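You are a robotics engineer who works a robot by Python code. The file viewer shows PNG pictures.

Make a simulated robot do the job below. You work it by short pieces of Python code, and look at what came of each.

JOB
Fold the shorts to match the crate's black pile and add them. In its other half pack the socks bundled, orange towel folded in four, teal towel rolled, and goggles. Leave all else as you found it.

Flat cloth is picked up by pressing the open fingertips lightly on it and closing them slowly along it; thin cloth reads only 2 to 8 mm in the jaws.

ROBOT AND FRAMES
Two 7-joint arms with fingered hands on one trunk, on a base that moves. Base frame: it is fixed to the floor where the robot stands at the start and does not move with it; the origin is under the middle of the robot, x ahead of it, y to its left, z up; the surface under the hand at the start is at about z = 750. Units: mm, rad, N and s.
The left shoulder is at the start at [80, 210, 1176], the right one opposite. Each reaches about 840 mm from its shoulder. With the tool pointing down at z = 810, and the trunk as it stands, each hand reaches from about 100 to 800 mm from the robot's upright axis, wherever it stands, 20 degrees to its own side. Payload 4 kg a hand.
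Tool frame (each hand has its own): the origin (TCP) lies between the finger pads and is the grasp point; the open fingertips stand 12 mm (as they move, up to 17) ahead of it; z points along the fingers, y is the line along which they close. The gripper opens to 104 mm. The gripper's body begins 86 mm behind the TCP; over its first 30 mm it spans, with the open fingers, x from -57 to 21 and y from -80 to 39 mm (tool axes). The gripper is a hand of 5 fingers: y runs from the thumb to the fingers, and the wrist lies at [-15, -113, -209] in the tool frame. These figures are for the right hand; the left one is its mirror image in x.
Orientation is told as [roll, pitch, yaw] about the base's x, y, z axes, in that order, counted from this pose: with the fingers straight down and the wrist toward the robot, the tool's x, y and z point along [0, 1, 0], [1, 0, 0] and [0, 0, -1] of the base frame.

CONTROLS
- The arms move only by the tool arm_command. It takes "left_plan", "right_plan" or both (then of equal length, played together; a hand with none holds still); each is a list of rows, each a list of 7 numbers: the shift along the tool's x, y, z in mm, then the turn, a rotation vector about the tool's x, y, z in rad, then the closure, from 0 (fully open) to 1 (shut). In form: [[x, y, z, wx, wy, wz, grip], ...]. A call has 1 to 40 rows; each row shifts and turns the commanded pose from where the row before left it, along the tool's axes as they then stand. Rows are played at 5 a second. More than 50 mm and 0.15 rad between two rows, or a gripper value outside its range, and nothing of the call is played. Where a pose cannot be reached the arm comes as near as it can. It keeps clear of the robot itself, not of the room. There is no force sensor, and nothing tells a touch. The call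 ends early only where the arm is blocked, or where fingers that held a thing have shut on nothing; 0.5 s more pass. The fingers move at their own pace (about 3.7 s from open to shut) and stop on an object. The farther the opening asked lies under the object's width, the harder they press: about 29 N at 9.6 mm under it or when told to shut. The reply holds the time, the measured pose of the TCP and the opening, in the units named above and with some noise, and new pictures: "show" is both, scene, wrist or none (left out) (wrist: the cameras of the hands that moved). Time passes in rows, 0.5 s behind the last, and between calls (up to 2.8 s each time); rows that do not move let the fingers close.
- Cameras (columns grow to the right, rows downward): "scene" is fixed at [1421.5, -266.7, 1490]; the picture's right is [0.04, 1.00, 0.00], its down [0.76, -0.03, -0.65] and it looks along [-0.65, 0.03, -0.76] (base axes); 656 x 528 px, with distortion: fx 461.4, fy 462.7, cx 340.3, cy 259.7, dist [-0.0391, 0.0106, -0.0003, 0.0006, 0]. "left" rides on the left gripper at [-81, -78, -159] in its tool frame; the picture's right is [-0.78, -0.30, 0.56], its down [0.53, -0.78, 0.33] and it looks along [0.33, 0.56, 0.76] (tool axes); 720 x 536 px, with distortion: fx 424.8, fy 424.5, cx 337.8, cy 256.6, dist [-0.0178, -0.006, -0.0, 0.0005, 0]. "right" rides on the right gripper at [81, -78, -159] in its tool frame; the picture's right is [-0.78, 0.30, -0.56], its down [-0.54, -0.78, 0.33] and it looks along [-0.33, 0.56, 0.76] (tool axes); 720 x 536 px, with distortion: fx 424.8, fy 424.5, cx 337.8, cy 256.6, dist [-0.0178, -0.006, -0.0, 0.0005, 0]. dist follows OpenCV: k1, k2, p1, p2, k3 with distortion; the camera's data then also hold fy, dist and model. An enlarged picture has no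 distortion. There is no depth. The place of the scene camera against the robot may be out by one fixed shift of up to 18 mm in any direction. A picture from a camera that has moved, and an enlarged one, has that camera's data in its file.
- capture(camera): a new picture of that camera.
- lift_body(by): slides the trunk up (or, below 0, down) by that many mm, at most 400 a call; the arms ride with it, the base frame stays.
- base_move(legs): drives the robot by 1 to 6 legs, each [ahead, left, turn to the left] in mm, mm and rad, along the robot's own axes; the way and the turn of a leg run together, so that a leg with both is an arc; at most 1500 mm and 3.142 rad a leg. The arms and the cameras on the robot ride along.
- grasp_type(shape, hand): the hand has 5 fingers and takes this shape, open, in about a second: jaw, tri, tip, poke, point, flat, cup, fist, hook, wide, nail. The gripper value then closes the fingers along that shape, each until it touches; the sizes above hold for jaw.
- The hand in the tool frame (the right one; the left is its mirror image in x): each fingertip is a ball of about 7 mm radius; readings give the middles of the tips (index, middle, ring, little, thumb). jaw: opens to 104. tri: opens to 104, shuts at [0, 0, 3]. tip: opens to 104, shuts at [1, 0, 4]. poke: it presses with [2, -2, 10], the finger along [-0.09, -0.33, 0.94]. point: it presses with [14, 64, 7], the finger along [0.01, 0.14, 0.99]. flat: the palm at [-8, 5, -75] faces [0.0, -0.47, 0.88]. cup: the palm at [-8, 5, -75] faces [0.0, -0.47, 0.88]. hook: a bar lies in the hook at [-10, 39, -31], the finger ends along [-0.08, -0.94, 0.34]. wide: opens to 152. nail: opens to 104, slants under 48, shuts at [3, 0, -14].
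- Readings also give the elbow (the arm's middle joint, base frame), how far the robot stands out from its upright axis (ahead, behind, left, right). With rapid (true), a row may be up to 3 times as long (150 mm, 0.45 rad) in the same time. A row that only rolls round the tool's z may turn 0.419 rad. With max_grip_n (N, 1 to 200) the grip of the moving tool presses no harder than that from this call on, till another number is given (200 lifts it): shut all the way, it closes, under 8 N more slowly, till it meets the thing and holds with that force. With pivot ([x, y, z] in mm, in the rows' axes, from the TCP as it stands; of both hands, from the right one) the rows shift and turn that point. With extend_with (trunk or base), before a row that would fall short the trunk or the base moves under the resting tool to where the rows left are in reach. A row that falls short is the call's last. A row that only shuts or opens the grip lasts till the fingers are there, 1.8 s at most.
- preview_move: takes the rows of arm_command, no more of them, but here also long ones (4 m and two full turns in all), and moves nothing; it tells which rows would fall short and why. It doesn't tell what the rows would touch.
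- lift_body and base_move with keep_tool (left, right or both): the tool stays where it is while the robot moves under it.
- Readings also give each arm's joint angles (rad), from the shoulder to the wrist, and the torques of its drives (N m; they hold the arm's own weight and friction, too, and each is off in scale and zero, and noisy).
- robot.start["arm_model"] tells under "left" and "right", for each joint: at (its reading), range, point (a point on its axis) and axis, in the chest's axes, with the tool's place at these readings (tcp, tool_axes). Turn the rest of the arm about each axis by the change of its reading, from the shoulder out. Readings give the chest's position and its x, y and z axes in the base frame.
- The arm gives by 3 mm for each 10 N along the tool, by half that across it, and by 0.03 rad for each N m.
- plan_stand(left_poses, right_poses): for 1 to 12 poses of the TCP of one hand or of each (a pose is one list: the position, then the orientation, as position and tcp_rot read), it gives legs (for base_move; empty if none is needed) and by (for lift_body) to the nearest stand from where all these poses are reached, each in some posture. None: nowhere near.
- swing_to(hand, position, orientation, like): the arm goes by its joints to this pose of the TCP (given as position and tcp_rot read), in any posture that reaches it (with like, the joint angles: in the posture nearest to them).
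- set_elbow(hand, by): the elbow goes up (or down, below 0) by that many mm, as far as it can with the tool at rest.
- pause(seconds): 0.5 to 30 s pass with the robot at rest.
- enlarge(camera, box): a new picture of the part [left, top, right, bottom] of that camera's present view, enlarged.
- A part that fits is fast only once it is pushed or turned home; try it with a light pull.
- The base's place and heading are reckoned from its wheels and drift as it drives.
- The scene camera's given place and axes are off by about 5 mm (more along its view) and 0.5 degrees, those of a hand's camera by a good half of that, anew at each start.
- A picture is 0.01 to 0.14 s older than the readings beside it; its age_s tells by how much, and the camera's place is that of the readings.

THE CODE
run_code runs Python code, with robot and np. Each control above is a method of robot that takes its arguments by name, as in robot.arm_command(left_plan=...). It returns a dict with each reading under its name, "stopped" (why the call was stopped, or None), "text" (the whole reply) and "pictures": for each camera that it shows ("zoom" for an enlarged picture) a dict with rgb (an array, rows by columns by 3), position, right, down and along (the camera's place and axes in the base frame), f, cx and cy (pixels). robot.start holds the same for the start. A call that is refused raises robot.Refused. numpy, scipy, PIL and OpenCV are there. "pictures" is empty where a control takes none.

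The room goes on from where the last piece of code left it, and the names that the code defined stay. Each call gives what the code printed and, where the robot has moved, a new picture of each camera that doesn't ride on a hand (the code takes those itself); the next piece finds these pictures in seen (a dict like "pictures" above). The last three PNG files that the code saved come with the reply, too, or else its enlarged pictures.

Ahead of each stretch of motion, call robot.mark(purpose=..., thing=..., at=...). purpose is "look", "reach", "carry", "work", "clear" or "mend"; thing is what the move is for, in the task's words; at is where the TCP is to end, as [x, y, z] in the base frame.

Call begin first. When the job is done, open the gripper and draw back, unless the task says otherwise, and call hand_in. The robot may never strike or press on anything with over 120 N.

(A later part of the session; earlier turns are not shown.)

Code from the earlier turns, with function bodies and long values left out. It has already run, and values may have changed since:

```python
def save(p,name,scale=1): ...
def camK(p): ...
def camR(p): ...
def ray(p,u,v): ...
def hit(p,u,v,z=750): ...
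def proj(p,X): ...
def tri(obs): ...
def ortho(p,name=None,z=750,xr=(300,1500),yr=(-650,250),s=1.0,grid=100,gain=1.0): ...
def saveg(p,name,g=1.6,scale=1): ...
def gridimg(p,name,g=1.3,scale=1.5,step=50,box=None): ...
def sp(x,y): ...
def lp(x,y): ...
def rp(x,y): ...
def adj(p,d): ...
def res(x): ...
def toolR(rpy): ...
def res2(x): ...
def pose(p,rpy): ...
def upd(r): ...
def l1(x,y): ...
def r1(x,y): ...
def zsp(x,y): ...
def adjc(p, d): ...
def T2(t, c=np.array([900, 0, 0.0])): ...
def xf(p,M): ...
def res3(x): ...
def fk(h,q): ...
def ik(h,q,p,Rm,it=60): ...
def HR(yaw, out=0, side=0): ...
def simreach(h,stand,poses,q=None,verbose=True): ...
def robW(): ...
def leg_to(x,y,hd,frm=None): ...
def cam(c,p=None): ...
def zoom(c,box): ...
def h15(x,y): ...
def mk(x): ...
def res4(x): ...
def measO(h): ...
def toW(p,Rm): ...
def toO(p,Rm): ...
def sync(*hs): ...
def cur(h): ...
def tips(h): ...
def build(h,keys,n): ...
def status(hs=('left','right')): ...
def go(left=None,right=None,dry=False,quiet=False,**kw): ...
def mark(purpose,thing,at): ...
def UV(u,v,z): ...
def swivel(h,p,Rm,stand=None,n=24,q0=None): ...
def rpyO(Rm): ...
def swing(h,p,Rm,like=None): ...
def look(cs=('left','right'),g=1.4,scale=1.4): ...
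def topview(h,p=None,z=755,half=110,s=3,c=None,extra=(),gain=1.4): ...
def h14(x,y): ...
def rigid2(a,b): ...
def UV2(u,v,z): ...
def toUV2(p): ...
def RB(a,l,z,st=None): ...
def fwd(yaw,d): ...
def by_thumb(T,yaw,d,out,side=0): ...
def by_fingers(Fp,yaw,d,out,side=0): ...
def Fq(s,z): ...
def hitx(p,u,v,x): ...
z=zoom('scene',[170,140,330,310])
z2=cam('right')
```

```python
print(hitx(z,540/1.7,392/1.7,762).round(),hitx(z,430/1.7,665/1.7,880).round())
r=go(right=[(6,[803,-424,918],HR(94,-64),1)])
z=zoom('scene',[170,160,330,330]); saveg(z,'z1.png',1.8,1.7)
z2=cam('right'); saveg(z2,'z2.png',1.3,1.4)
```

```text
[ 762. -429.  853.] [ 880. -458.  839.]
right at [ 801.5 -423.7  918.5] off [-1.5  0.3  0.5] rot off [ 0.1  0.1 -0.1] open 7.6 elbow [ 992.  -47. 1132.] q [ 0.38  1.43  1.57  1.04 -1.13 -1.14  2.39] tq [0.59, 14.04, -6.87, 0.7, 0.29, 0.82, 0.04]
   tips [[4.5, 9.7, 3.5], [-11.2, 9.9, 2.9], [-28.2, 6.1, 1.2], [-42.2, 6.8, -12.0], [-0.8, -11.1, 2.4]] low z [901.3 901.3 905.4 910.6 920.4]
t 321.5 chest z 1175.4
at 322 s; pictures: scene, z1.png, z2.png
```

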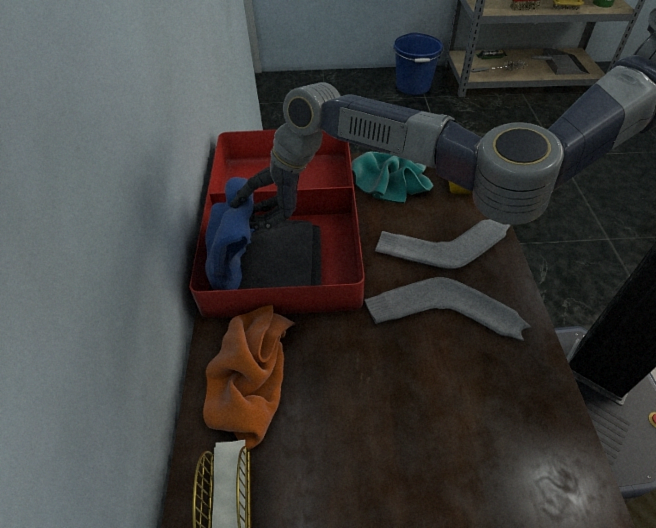

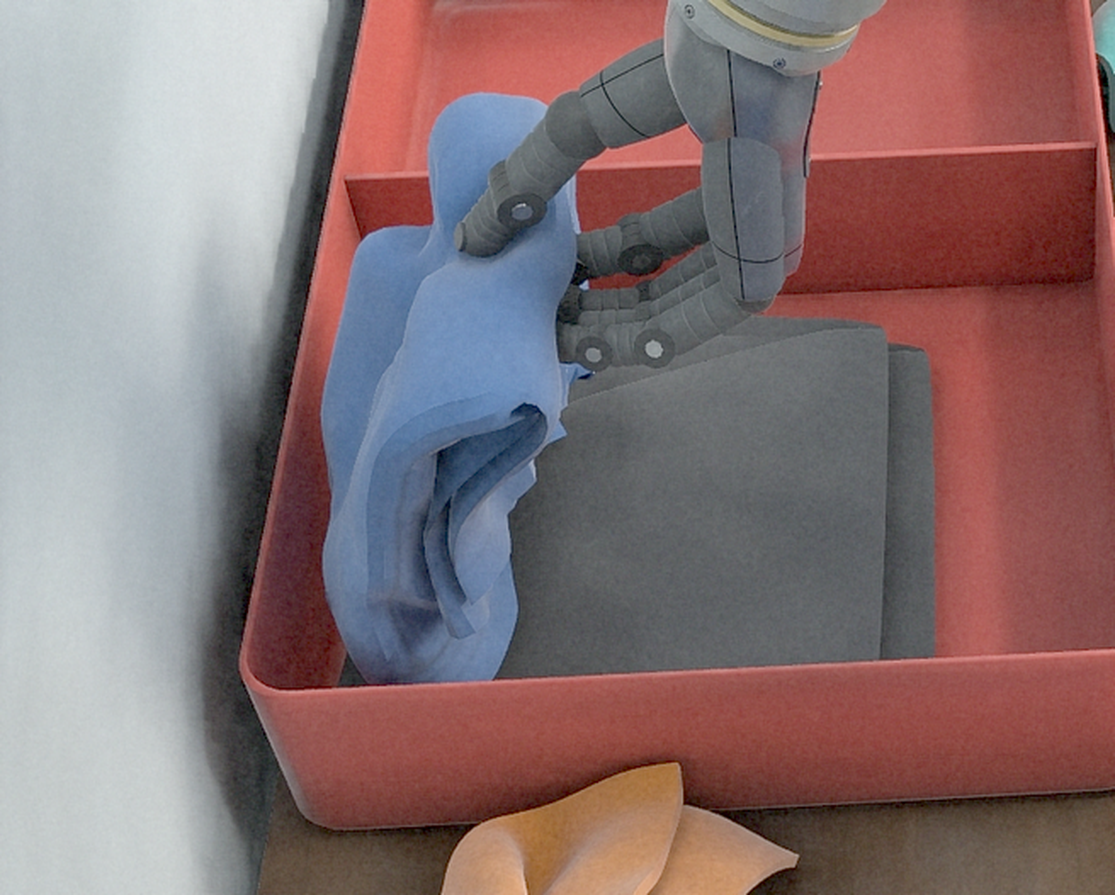

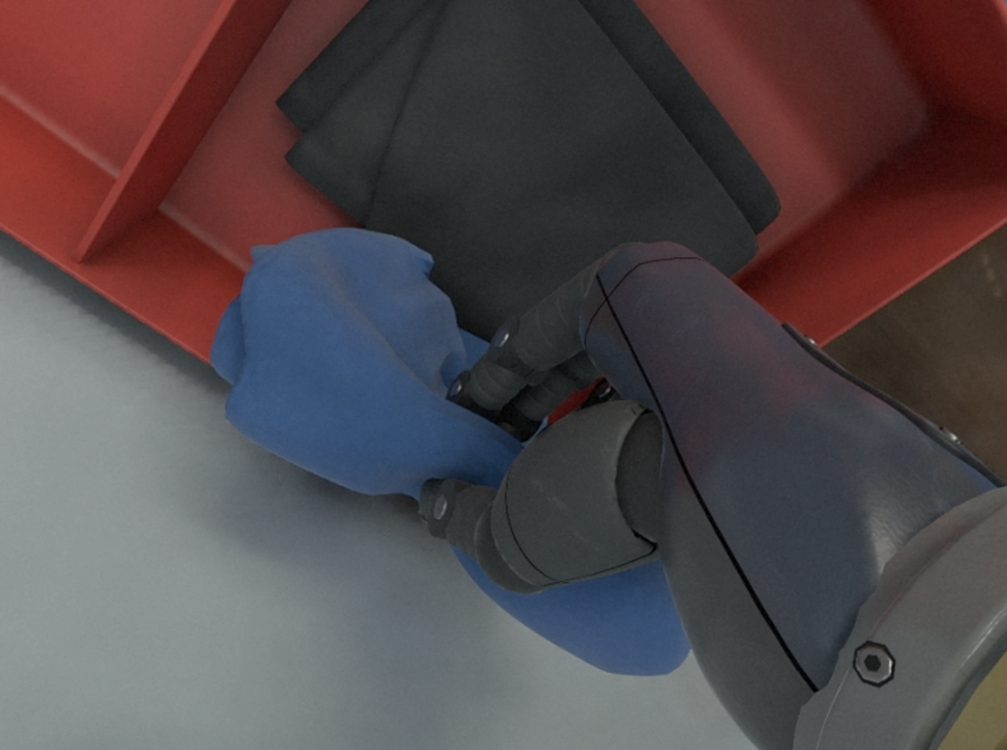

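```python
r=go(right=[(4,[803,-412,885],HR(95,-66),1),(9,[803,-362,862],HR(95,-60),1)])
z=zoom('scene',[180,170,340,330]); saveg(z,'z1.png',1.8,1.7)
z2=cam('right'); saveg(z2,'z2.png',1.3,1.4)
```

```text
right at [ 801.8 -362.1  862.4] off [-1.2 -0.1  0.4] rot off [-0.1  0.1  0.2] open 7.3 elbow [1017.  -25. 1108.] q [ 0.27  1.34  1.66  1.26 -1.05 -1.15  2.23] tq [0.6, 13.37, -7.17, 1.1, 0.25, 0.45, 0.05]
   tips [[6.1, 8.4, 3.9], [-11.2, 9.9, 2.9], [-28.2, 6.1, 1.2], [-42.2, 6.8, -12.0], [-0.8, -11.1, 2.4]] low z [846.2 845.4 849.5 855.4 863.8]
t 326.8 chest z 1175.4
at 328 s; pictures: scene, z1.png, z2.png
```

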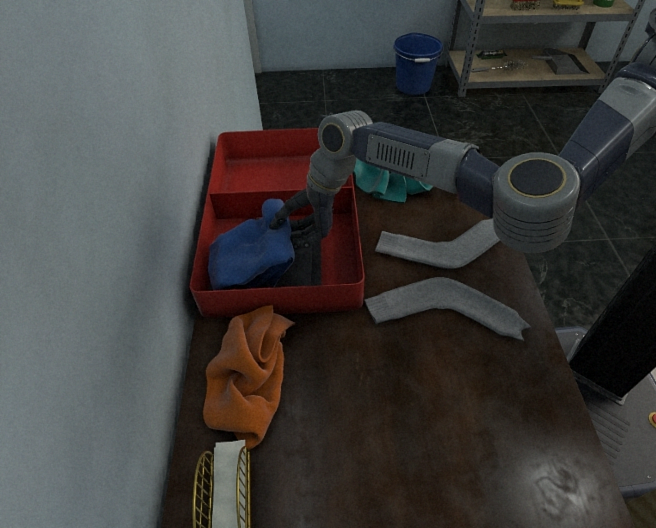

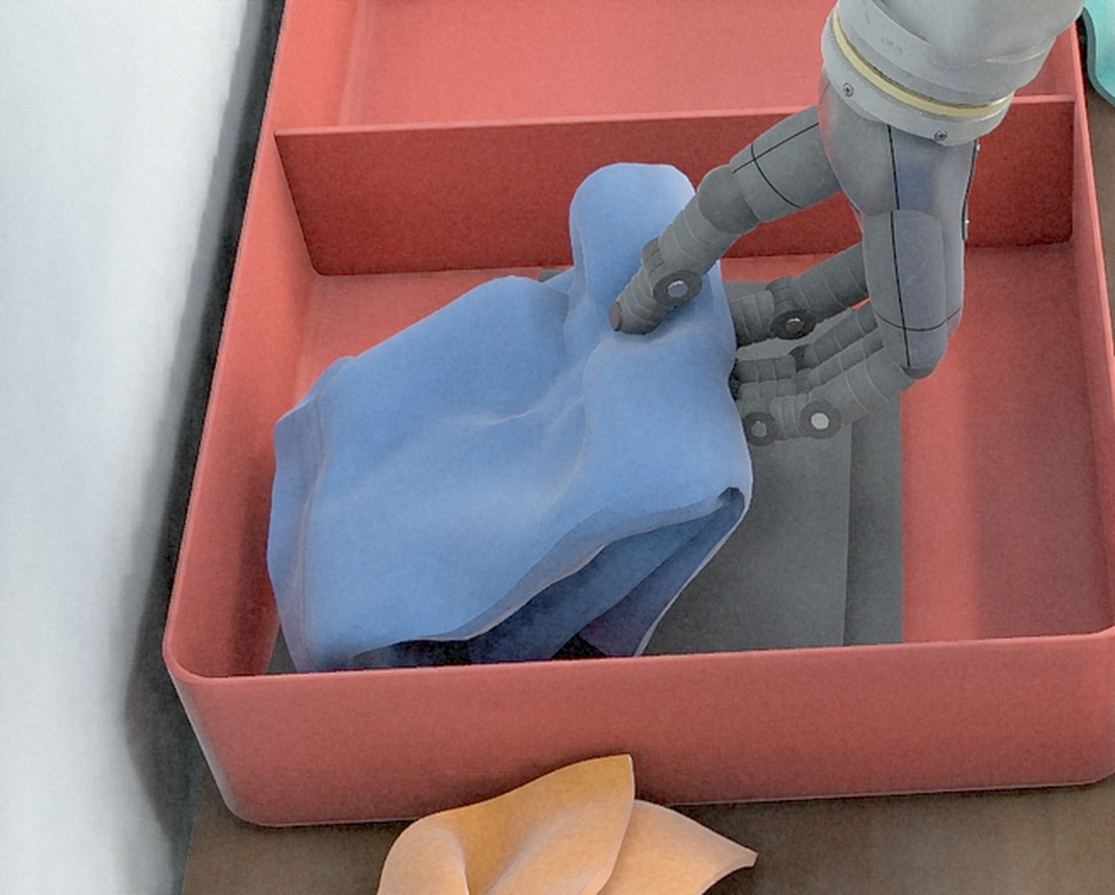

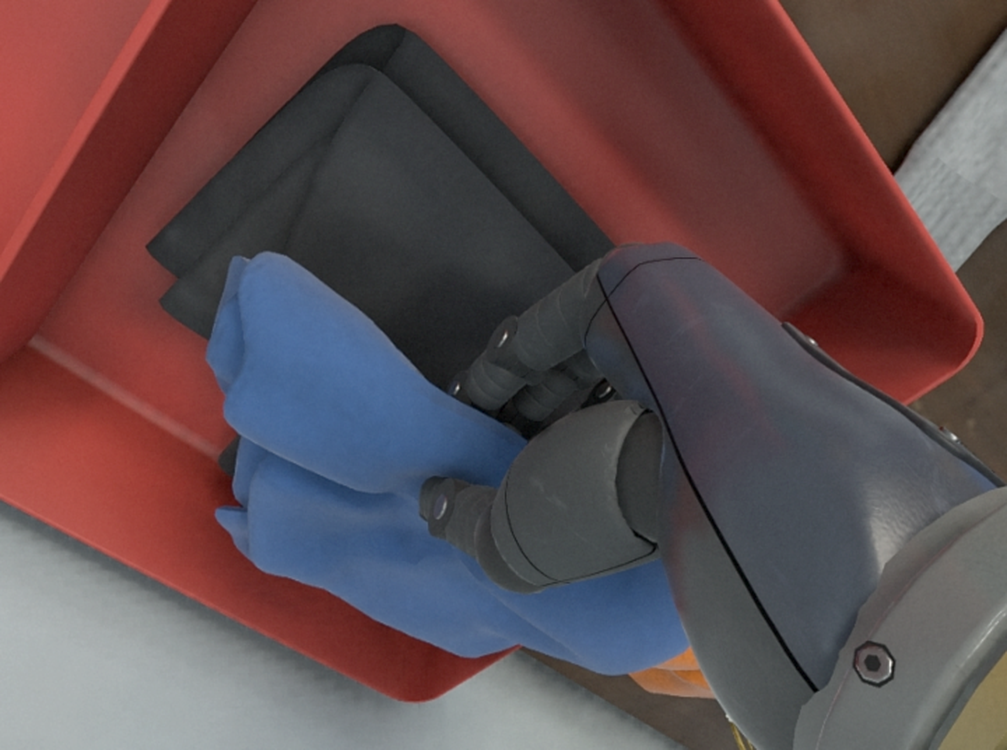

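```python
r=go(right=[(4,[803,-332,840],HR(96,-52),1),(10,[803,-318,812],HR(96,-34),1)])
z=zoom('scene',[190,180,350,330]); saveg(z,'z1.png',1.8,1.7)
z2=cam('right'); saveg(z2,'z2.png',1.3,1.4)
```

```text
right at [ 802.  -317.5  812.2] off [-1.   0.5  0.2] rot off [-0.  -0.  -0.3] open 7.2 elbow [ 979.  -45. 1096.] q [ 0.42  1.3   1.58  0.92 -1.39 -1.45  2.52] tq [0.45, 13.05, -5.4, 2.18, -0.09, -0.1, 0.04]
   tips [[6.3, 10.2, 4.4], [-11.5, 11.4, 2.8], [-28.2, 6.1, 1.2], [-42.2, 6.8, -12.0], [-0.8, -11.1, 2.4]] low z [795.8 796.5 800.8 811.3 809.4]
t 332.1 chest z 1175.4
at 333 s; pictures: scene, z1.png, z2.png
```

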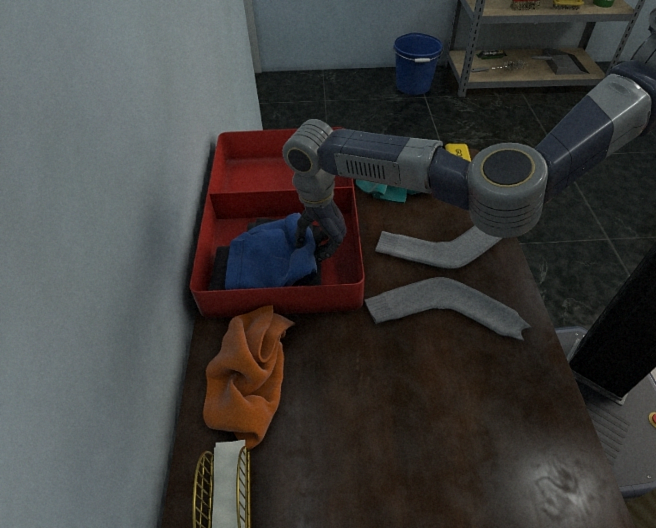

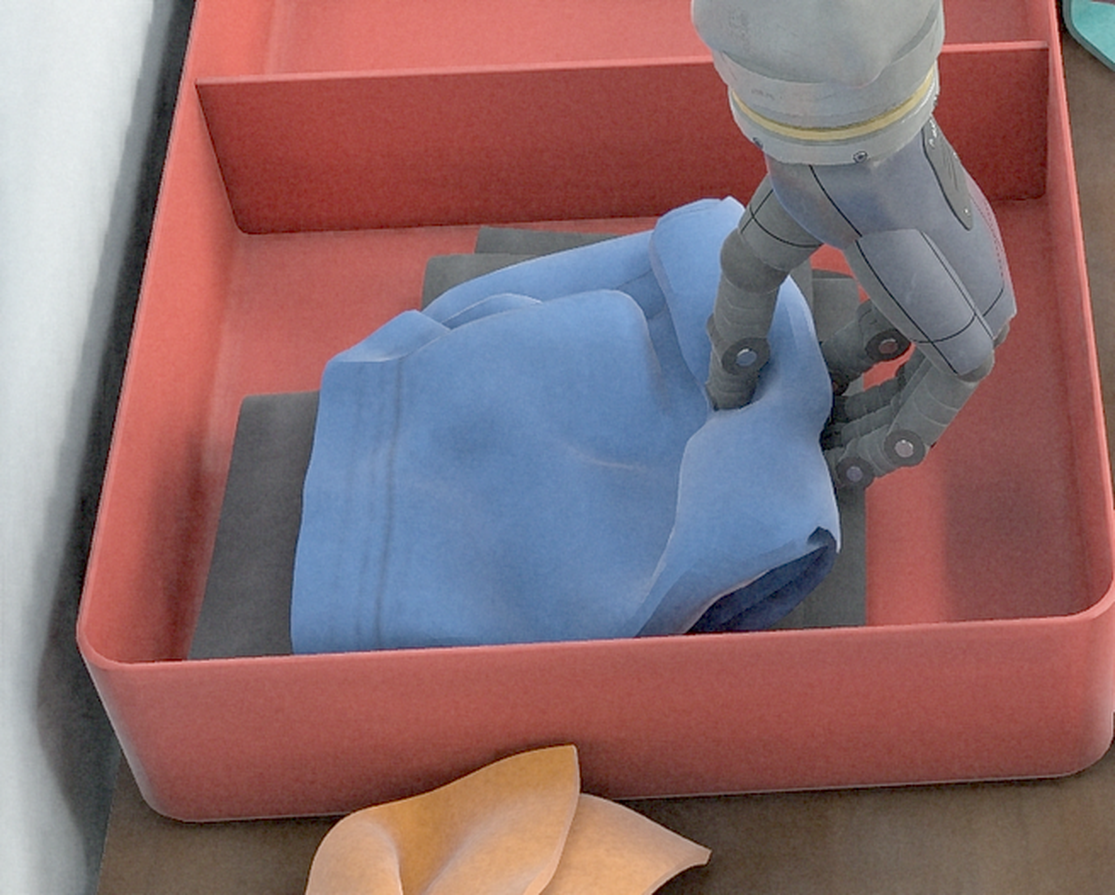

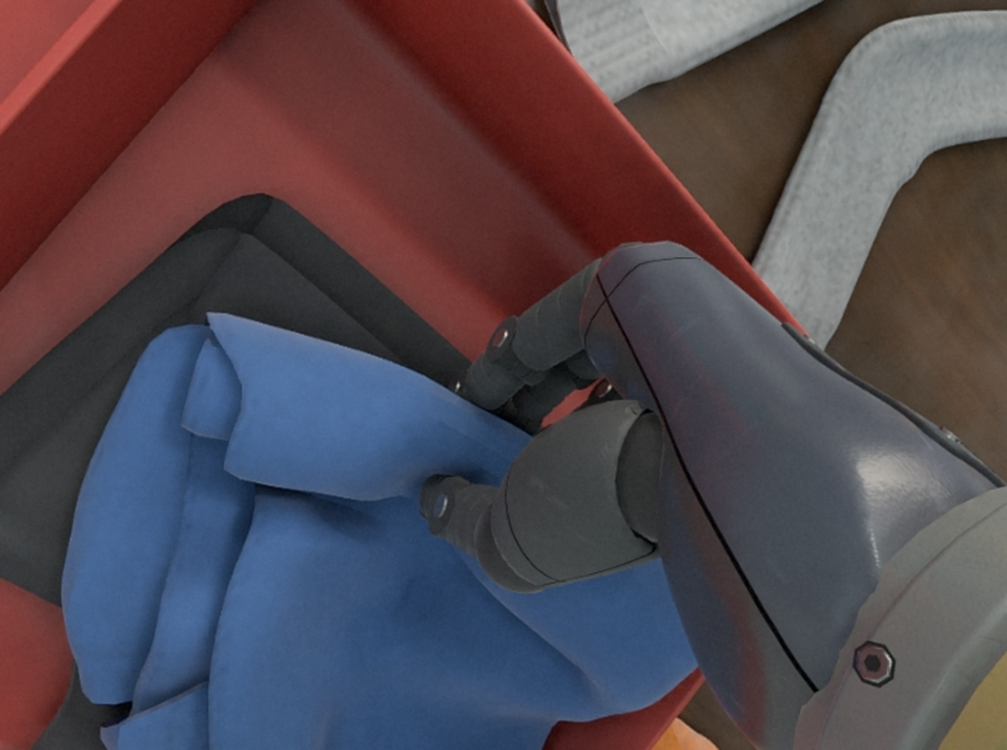

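```python
print(tips('right').round())
ks=[(6,*by_thumb([803,-324,811],96,48,-22)),(10,*by_thumb([803,-311,804],96,46,-18))]
for k in ks: print(k[1].round(),round(k[3],2))
go(right=ks,dry=True)
```

```text
[[ 795. -312.  803.]
 [ 813. -309.  803.]
 [ 830. -310.  808.]
 [ 843. -301.  818.]
 [ 804. -328.  816.]]
[ 801. -301.  805.] 0.67
[ 801. -288.  800.] 0.69
right max step 3.4 rot 0.035
every row is in reach
right fingertips at the last pose, as now bent (base frame): [[826.0, -278.0, 793.0], [842.0, -274.0, 793.0], [860.0, -276.0, 797.0], [874.0, -269.0, 809.0], [835.0, -296.0, 801.0]]
right model: max err 0.1 lowest elbow [ 940.  -60. 1093.] last elbow [ 940.  -60. 1093.] q [ 0.57  1.29  1.54  0.6  -1.53 -1.66  2.7 ]
at 335 s; pictures: scene
```

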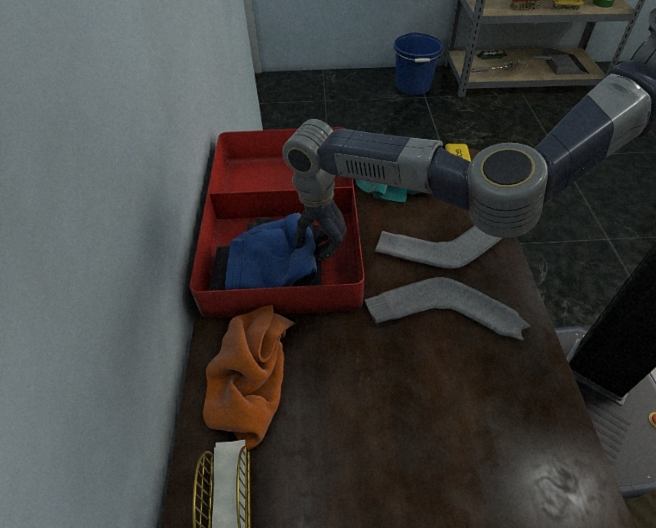

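```python
mark('clear','folded shorts',ks[-1][1])
r=go(right=ks)
z=zoom('scene',[200,180,360,330]); saveg(z,'z1.png',1.8,1.7)
z2=cam('right'); saveg(z2,'z2.png',1.3,1.4)
```

```text
right at [ 799.5 -287.6  800.1] off [-1.1  0.7  0.4] rot off [ 0.1  0.2 -0.1] open 33.5 elbow [ 943.  -59. 1090.] q [ 0.56  1.29  1.52  0.63 -1.51 -1.67  2.68] tq [0.6, 14.05, -3.57, 0.94, -0.18, -0.87, 0.05]
   tips [[5.8, 22.8, 3.7], [-11.1, 23.1, 3.9], [-27.8, 22.9, -0.5], [-42.5, 26.9, -12.3], [-0.2, -24.9, 2.8]] low z [782.6 782.3 786.5 796.4 798.1]
t 337.8 chest z 1175.4
at 339 s; pictures: scene, z1.png, z2.png
```

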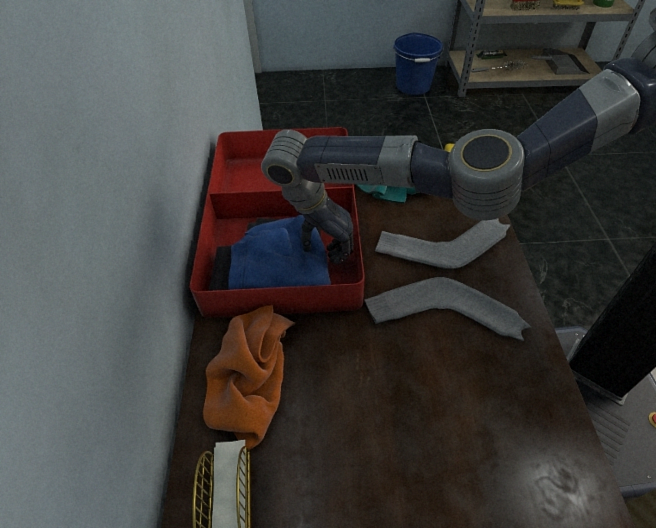

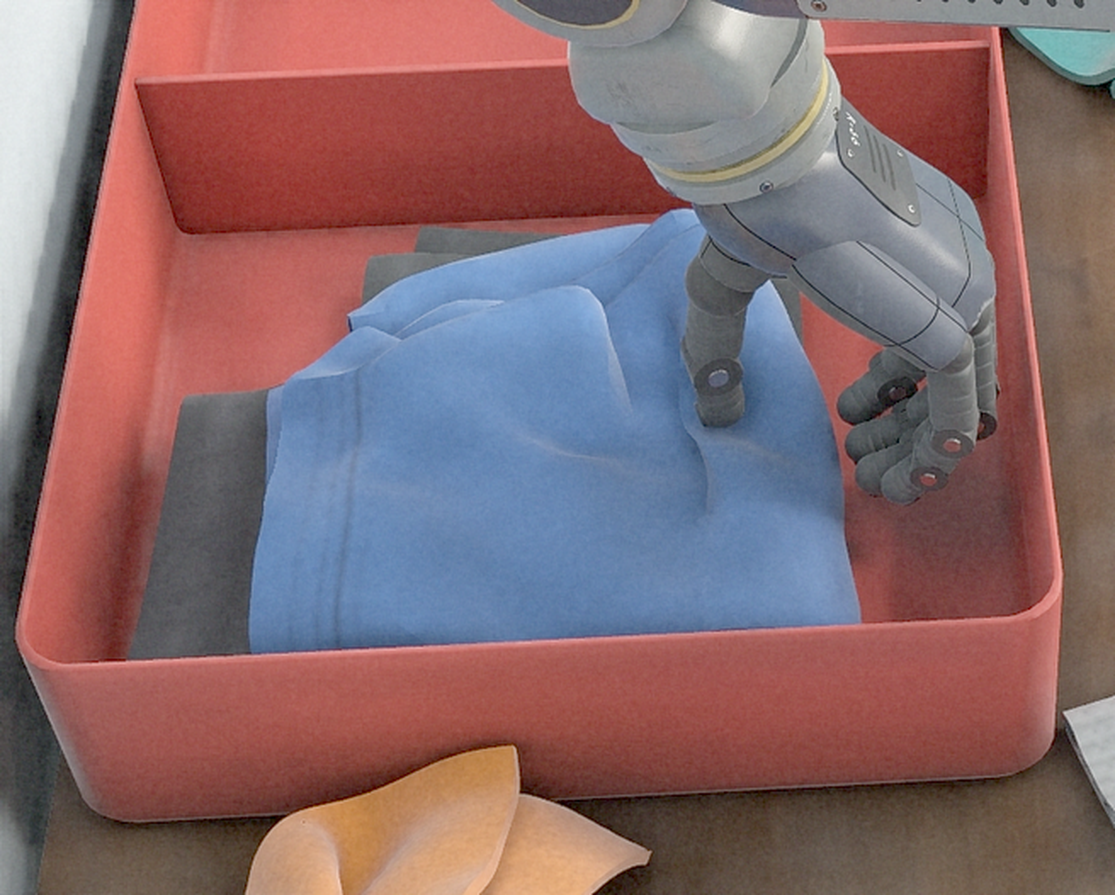

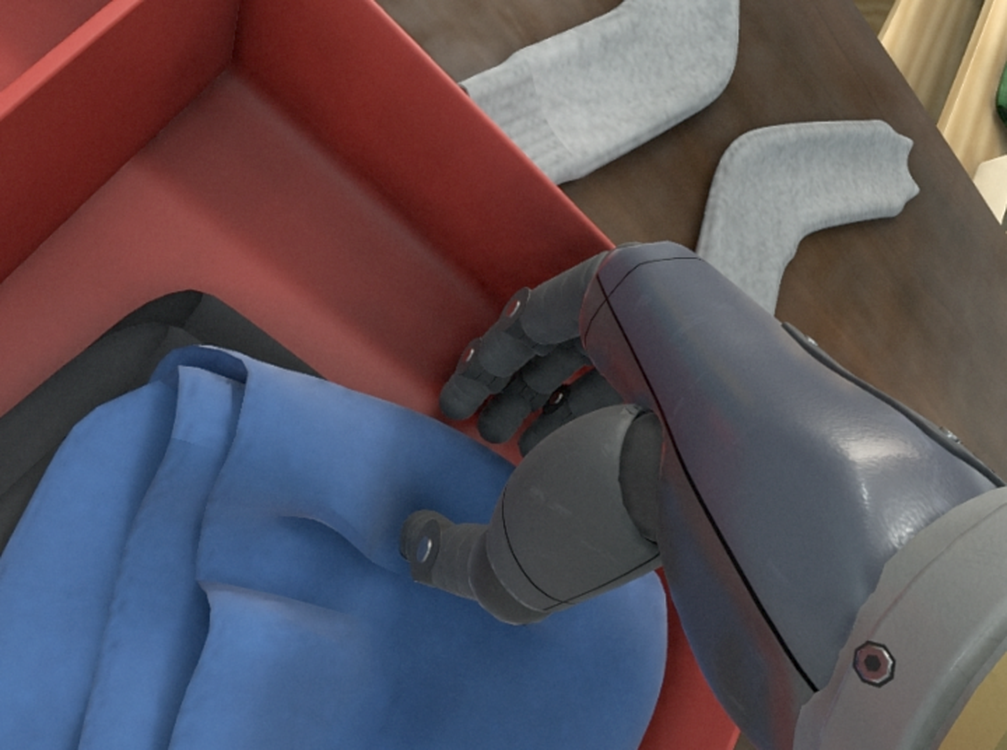

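```python
ortho(z,'o1.png',z=790,xr=(660,940),yr=(-530,-200),s=3,grid=20,gain=1.8)
ortho(z2,'o2.png',z=790,xr=(660,940),yr=(-530,-200),s=3,grid=20,gain=1.5)
```

```text
at 339 s; pictures: o1.png, o2.png
```

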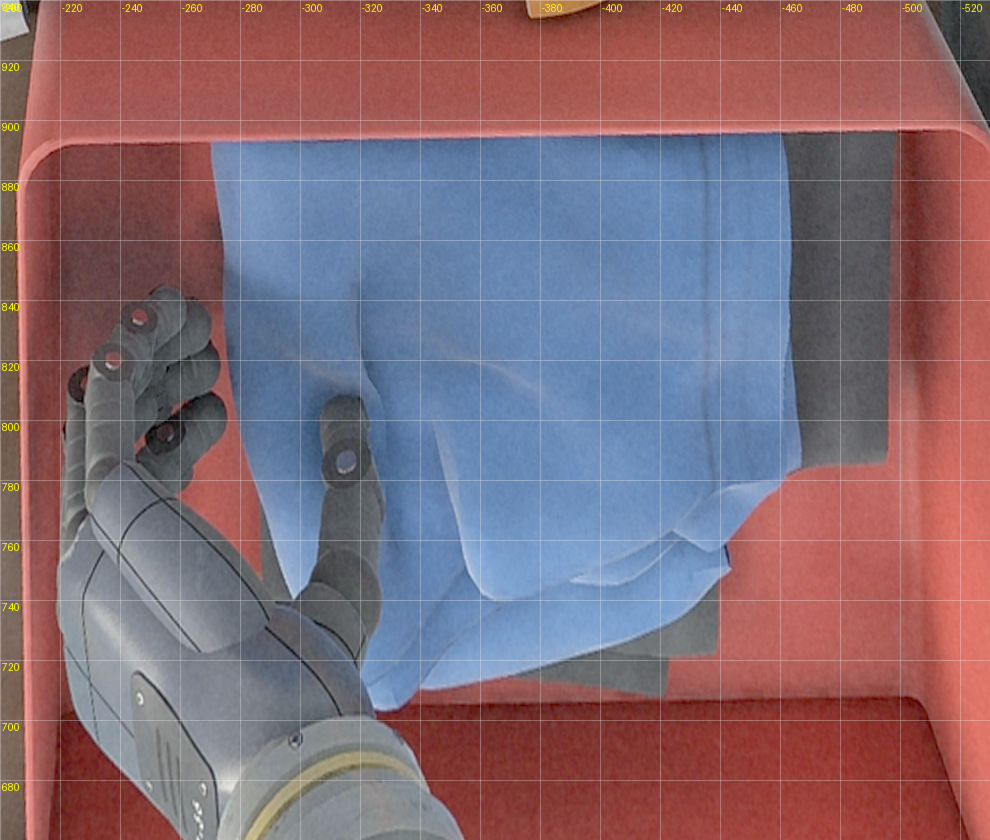

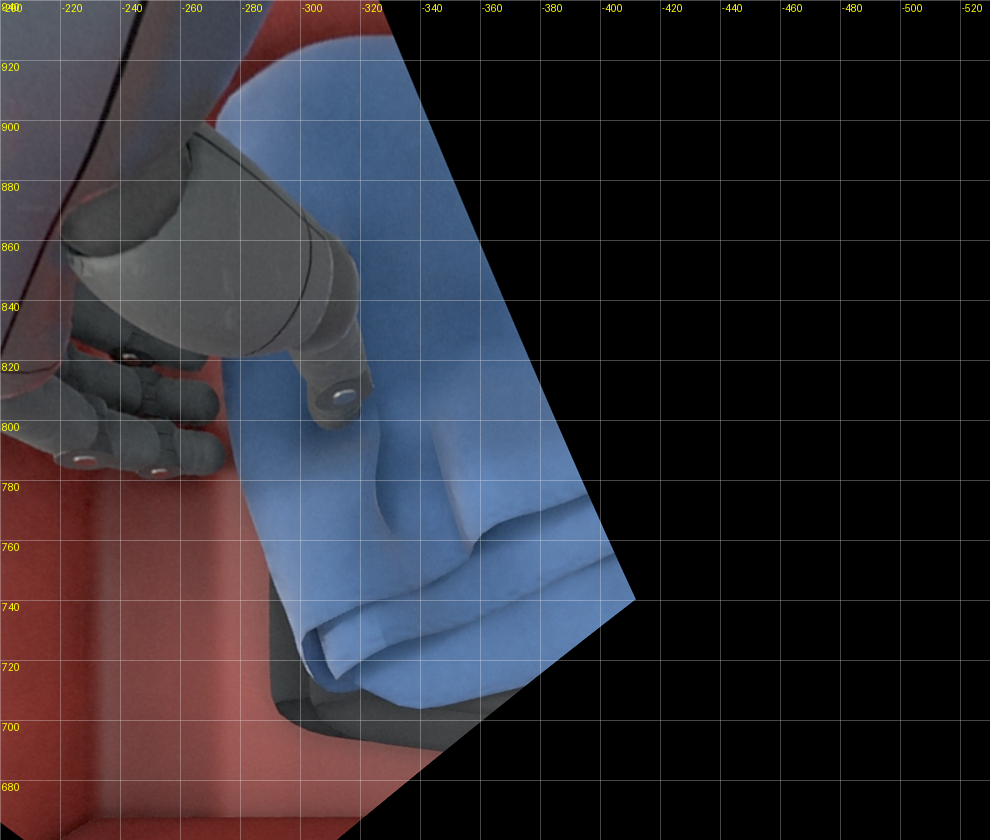

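```python
p,Rm=cur('right')
mark('work','folded shorts',p+[-8,-24,3])
r=go(right=[(2,p+[0,-3,2.5],None,None),(8,p+[-8,-24,2.5],None,None)])
z=zoom('scene',[200,180,360,330]); saveg(z,'z1.png',1.8,1.7)
z2=cam('right')
ortho(z,'o1.png',z=790,xr=(660,940),yr=(-530,-200),s=3,grid=20,gain=1.8)
ortho(z2,'o2.png',z=790,xr=(660,940),yr=(-530,-200),s=3,grid=20,gain=1.5)
```

```text
right at [ 790.8 -311.8  803.2] off [-1.9  0.5  1. ] rot off [ 0.1  0.2 -0.1] open 33.0 elbow [ 904.  -73. 1097.] q [ 0.7   1.31  1.49  0.39 -1.52 -1.67  2.79] tq [0.56, 15.51, -2.9, 1.07, -0.15, -0.43, 0.04]
   tips [[5.8, 22.8, 3.7], [-11.1, 23.1, 3.9], [-28.2, 24.1, -0.5], [-42.5, 26.9, -12.3], [-0.1, -24.3, 3.1]] low z [785.7 785.4 789.2 799.5 800.7]
t 340.9 chest z 1175.4
at 342 s; pictures: scene, z1.png, o1.png, o2.png
```

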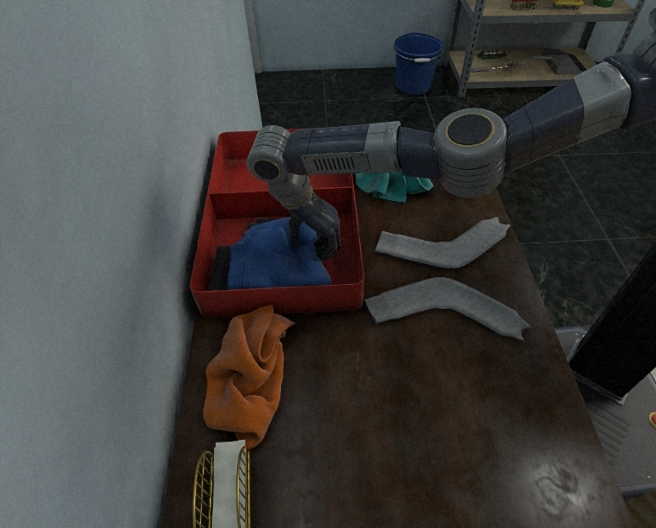

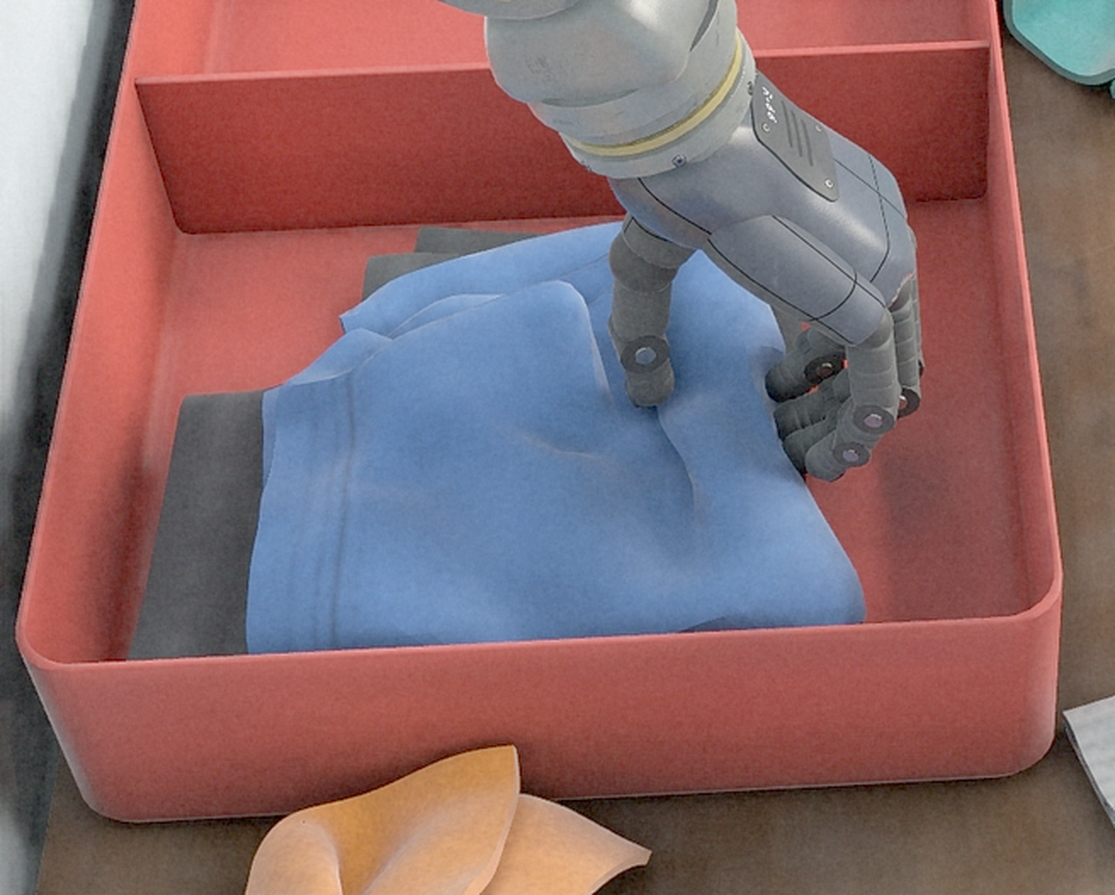

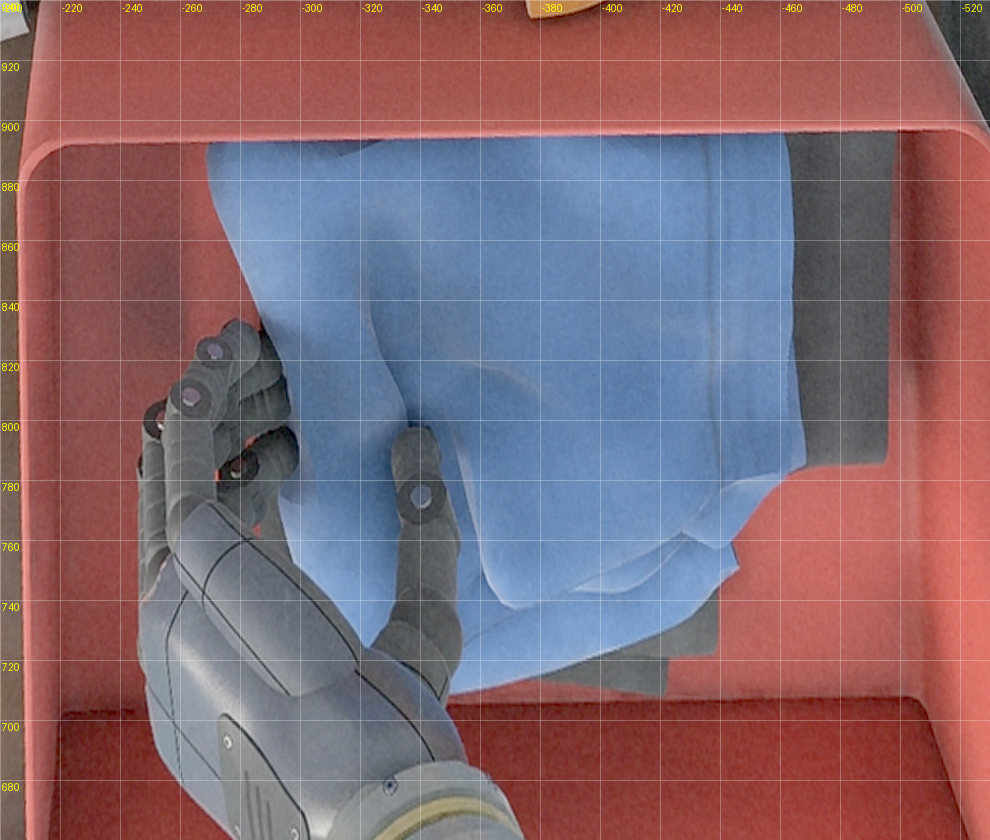

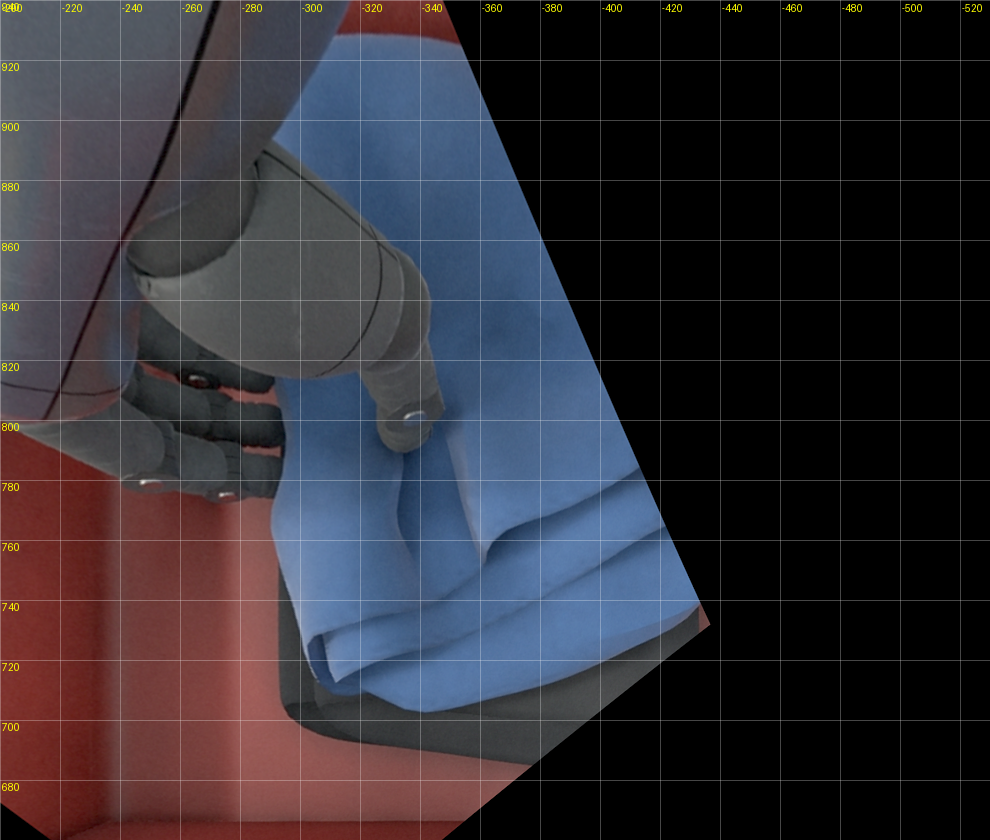

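```python
p,Rm=cur('right')
mark('clear','folded shorts',[850,-330,950])
r=go(right=[(5,p+[6,24,-2],None,None),(8,p+[8,24,25],HR(96,-22),None),(16,[850,-330,950],HR(112,-36),None)])
z=zoom('scene',[200,180,360,330]); saveg(z,'z1.png',1.8,1.7)
z2=cam('right'); saveg(z2,'z2.png',1.3,1.4)
ortho(z2,'o2.png',z=790,xr=(660,940),yr=(-530,-200),s=3,grid=20,gain=1.5)
```

```text
right at [ 848.3 -329.6  950.3] off [-1.7  0.4  0.3] rot off [-0.1  0.2  0. ] open 32.1 elbow [1010.  -39. 1164.] q [ 0.32  1.54  1.47  1.02 -1.5  -1.65  2.26] tq [-0.03, 14.24, -6.48, 0.56, -0.07, -0.19, 0.04]
   tips [[5.8, 22.8, 3.7], [-9.9, 22.9, 3.3], [-27.0, 22.7, 0.3], [-42.5, 26.9, -12.3], [-0.1, -24.3, 3.1]] low z [926.9 927.1 929.6 937.3 955.1]
t 345.7 chest z 1174.9
at 347 s; pictures: scene, z1.png, z2.png, o2.png
```

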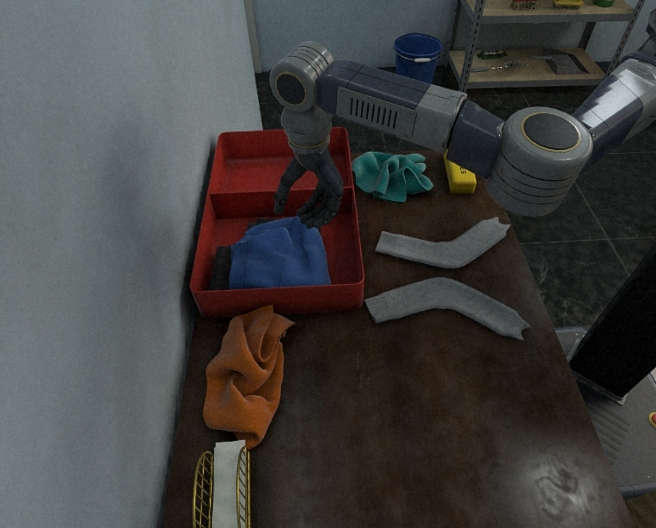

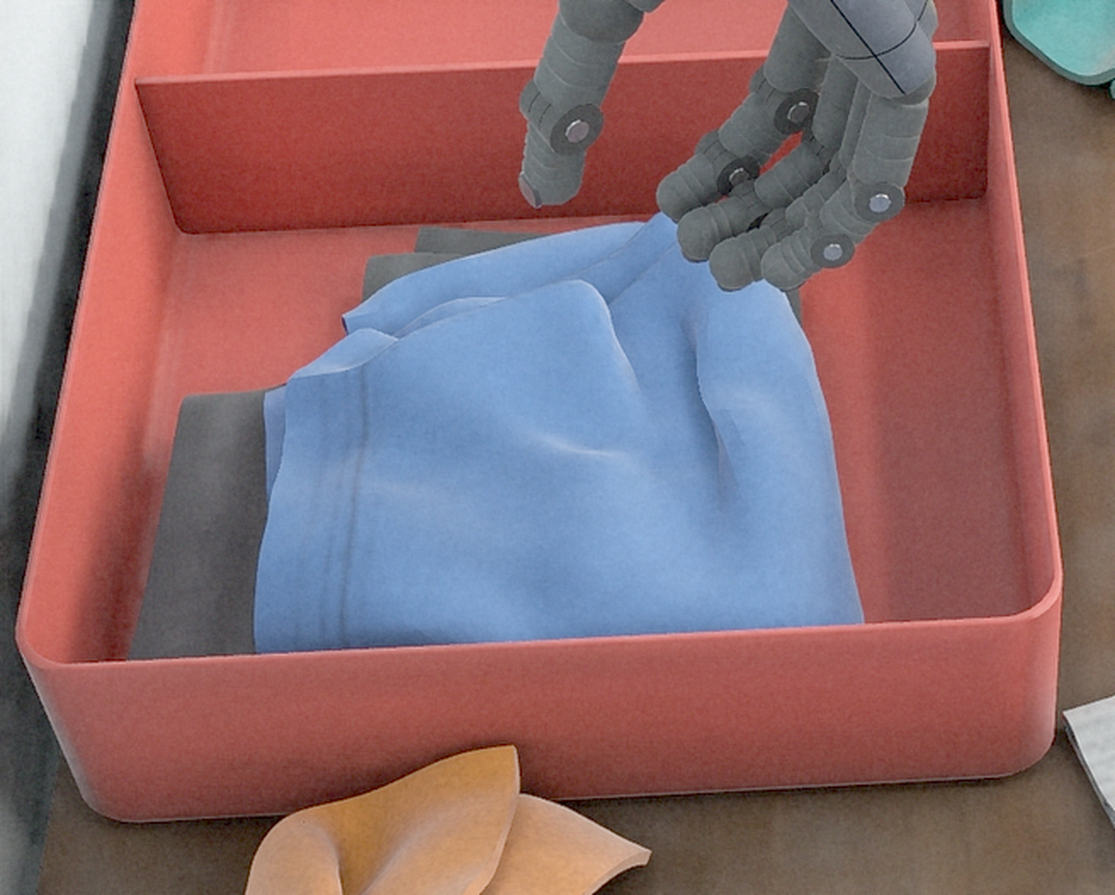

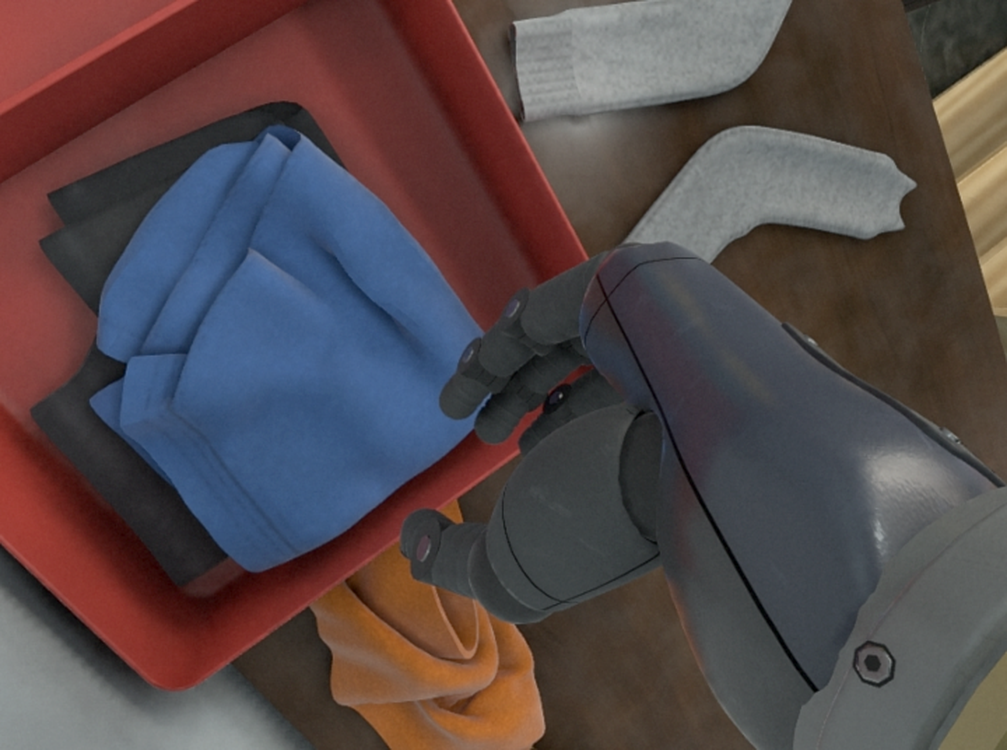

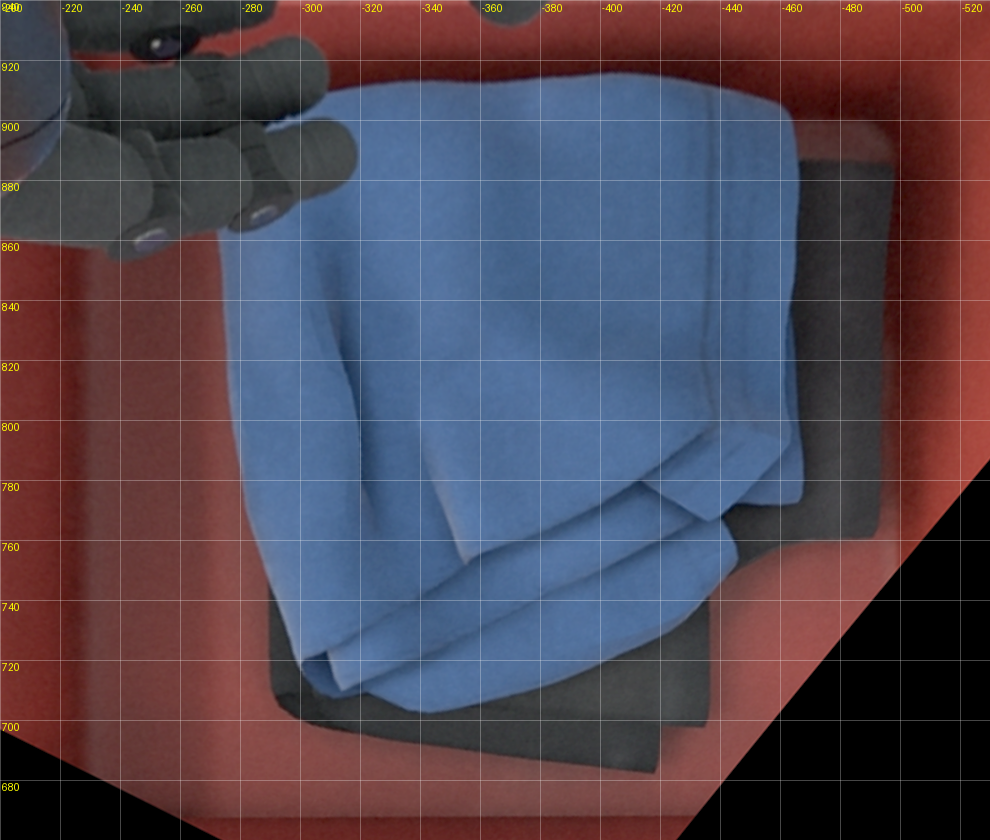

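```python
mark('reach','folded shorts',[835,-372,806])
ks=[(9,[870,-300,950],HR(180,-14),0.5),(20,[838,-360,870],HR(-102,0),0.33),(26,[835,-372,812],HR(-100,0),0.33)]
go(right=ks,dry=True)
```

```text
right max step 12.7 rot 0.138
every row is in reach
right fingertips at the last pose, as now bent (base frame): [[872.0, -392.0, 808.0], [857.0, -389.0, 808.0], [839.0, -387.0, 812.0], [823.0, -388.0, 824.0], [873.0, -344.0, 809.0]]
right model: max err 0.2 lowest elbow [1007.  -10. 1055.] last elbow [1007.  -10. 1055.] q [ 0.28  1.16  1.51  1.07 -0.89 -0.84 -0.48]
at 347 s; pictures: scene
```

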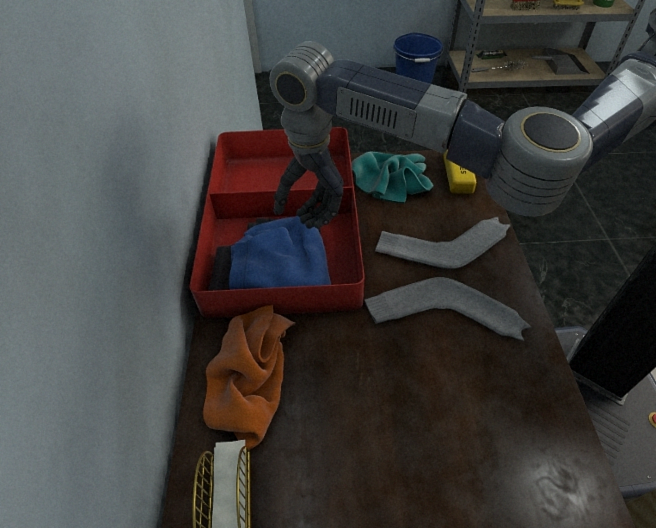

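```python
ks[-1]=(27,[835,-372,806],HR(-100,0),0.33)
r=go(right=ks)
z=zoom('scene',[200,180,360,330]); saveg(z,'z1.png',1.8,1.7)
z2=cam('right'); saveg(z2,'z2.png',1.3,1.4)
```

```text
right at [ 833.1 -371.5  807.6] off [-1.9  0.5  1.6] rot off [-0.1  0.3 -0. ] open 69.5 elbow [1004.   -7. 1045.] q [ 0.28  1.13  1.47  1.08 -0.85 -0.85 -0.48] tq [0.04, 11.89, -5.34, 3.92, 0.22, 0.82, -0.02]
   tips [[5.7, 41.2, 4.0], [-10.9, 42.5, 3.7], [-27.1, 42.1, -0.6], [-41.9, 40.3, -11.9], [0.4, -43.2, 2.8]] low z [796.7 797.  801.4 812.8 797.7]
t 354.8 chest z 1175.6
at 356 s; pictures: scene, z1.png, z2.png
```

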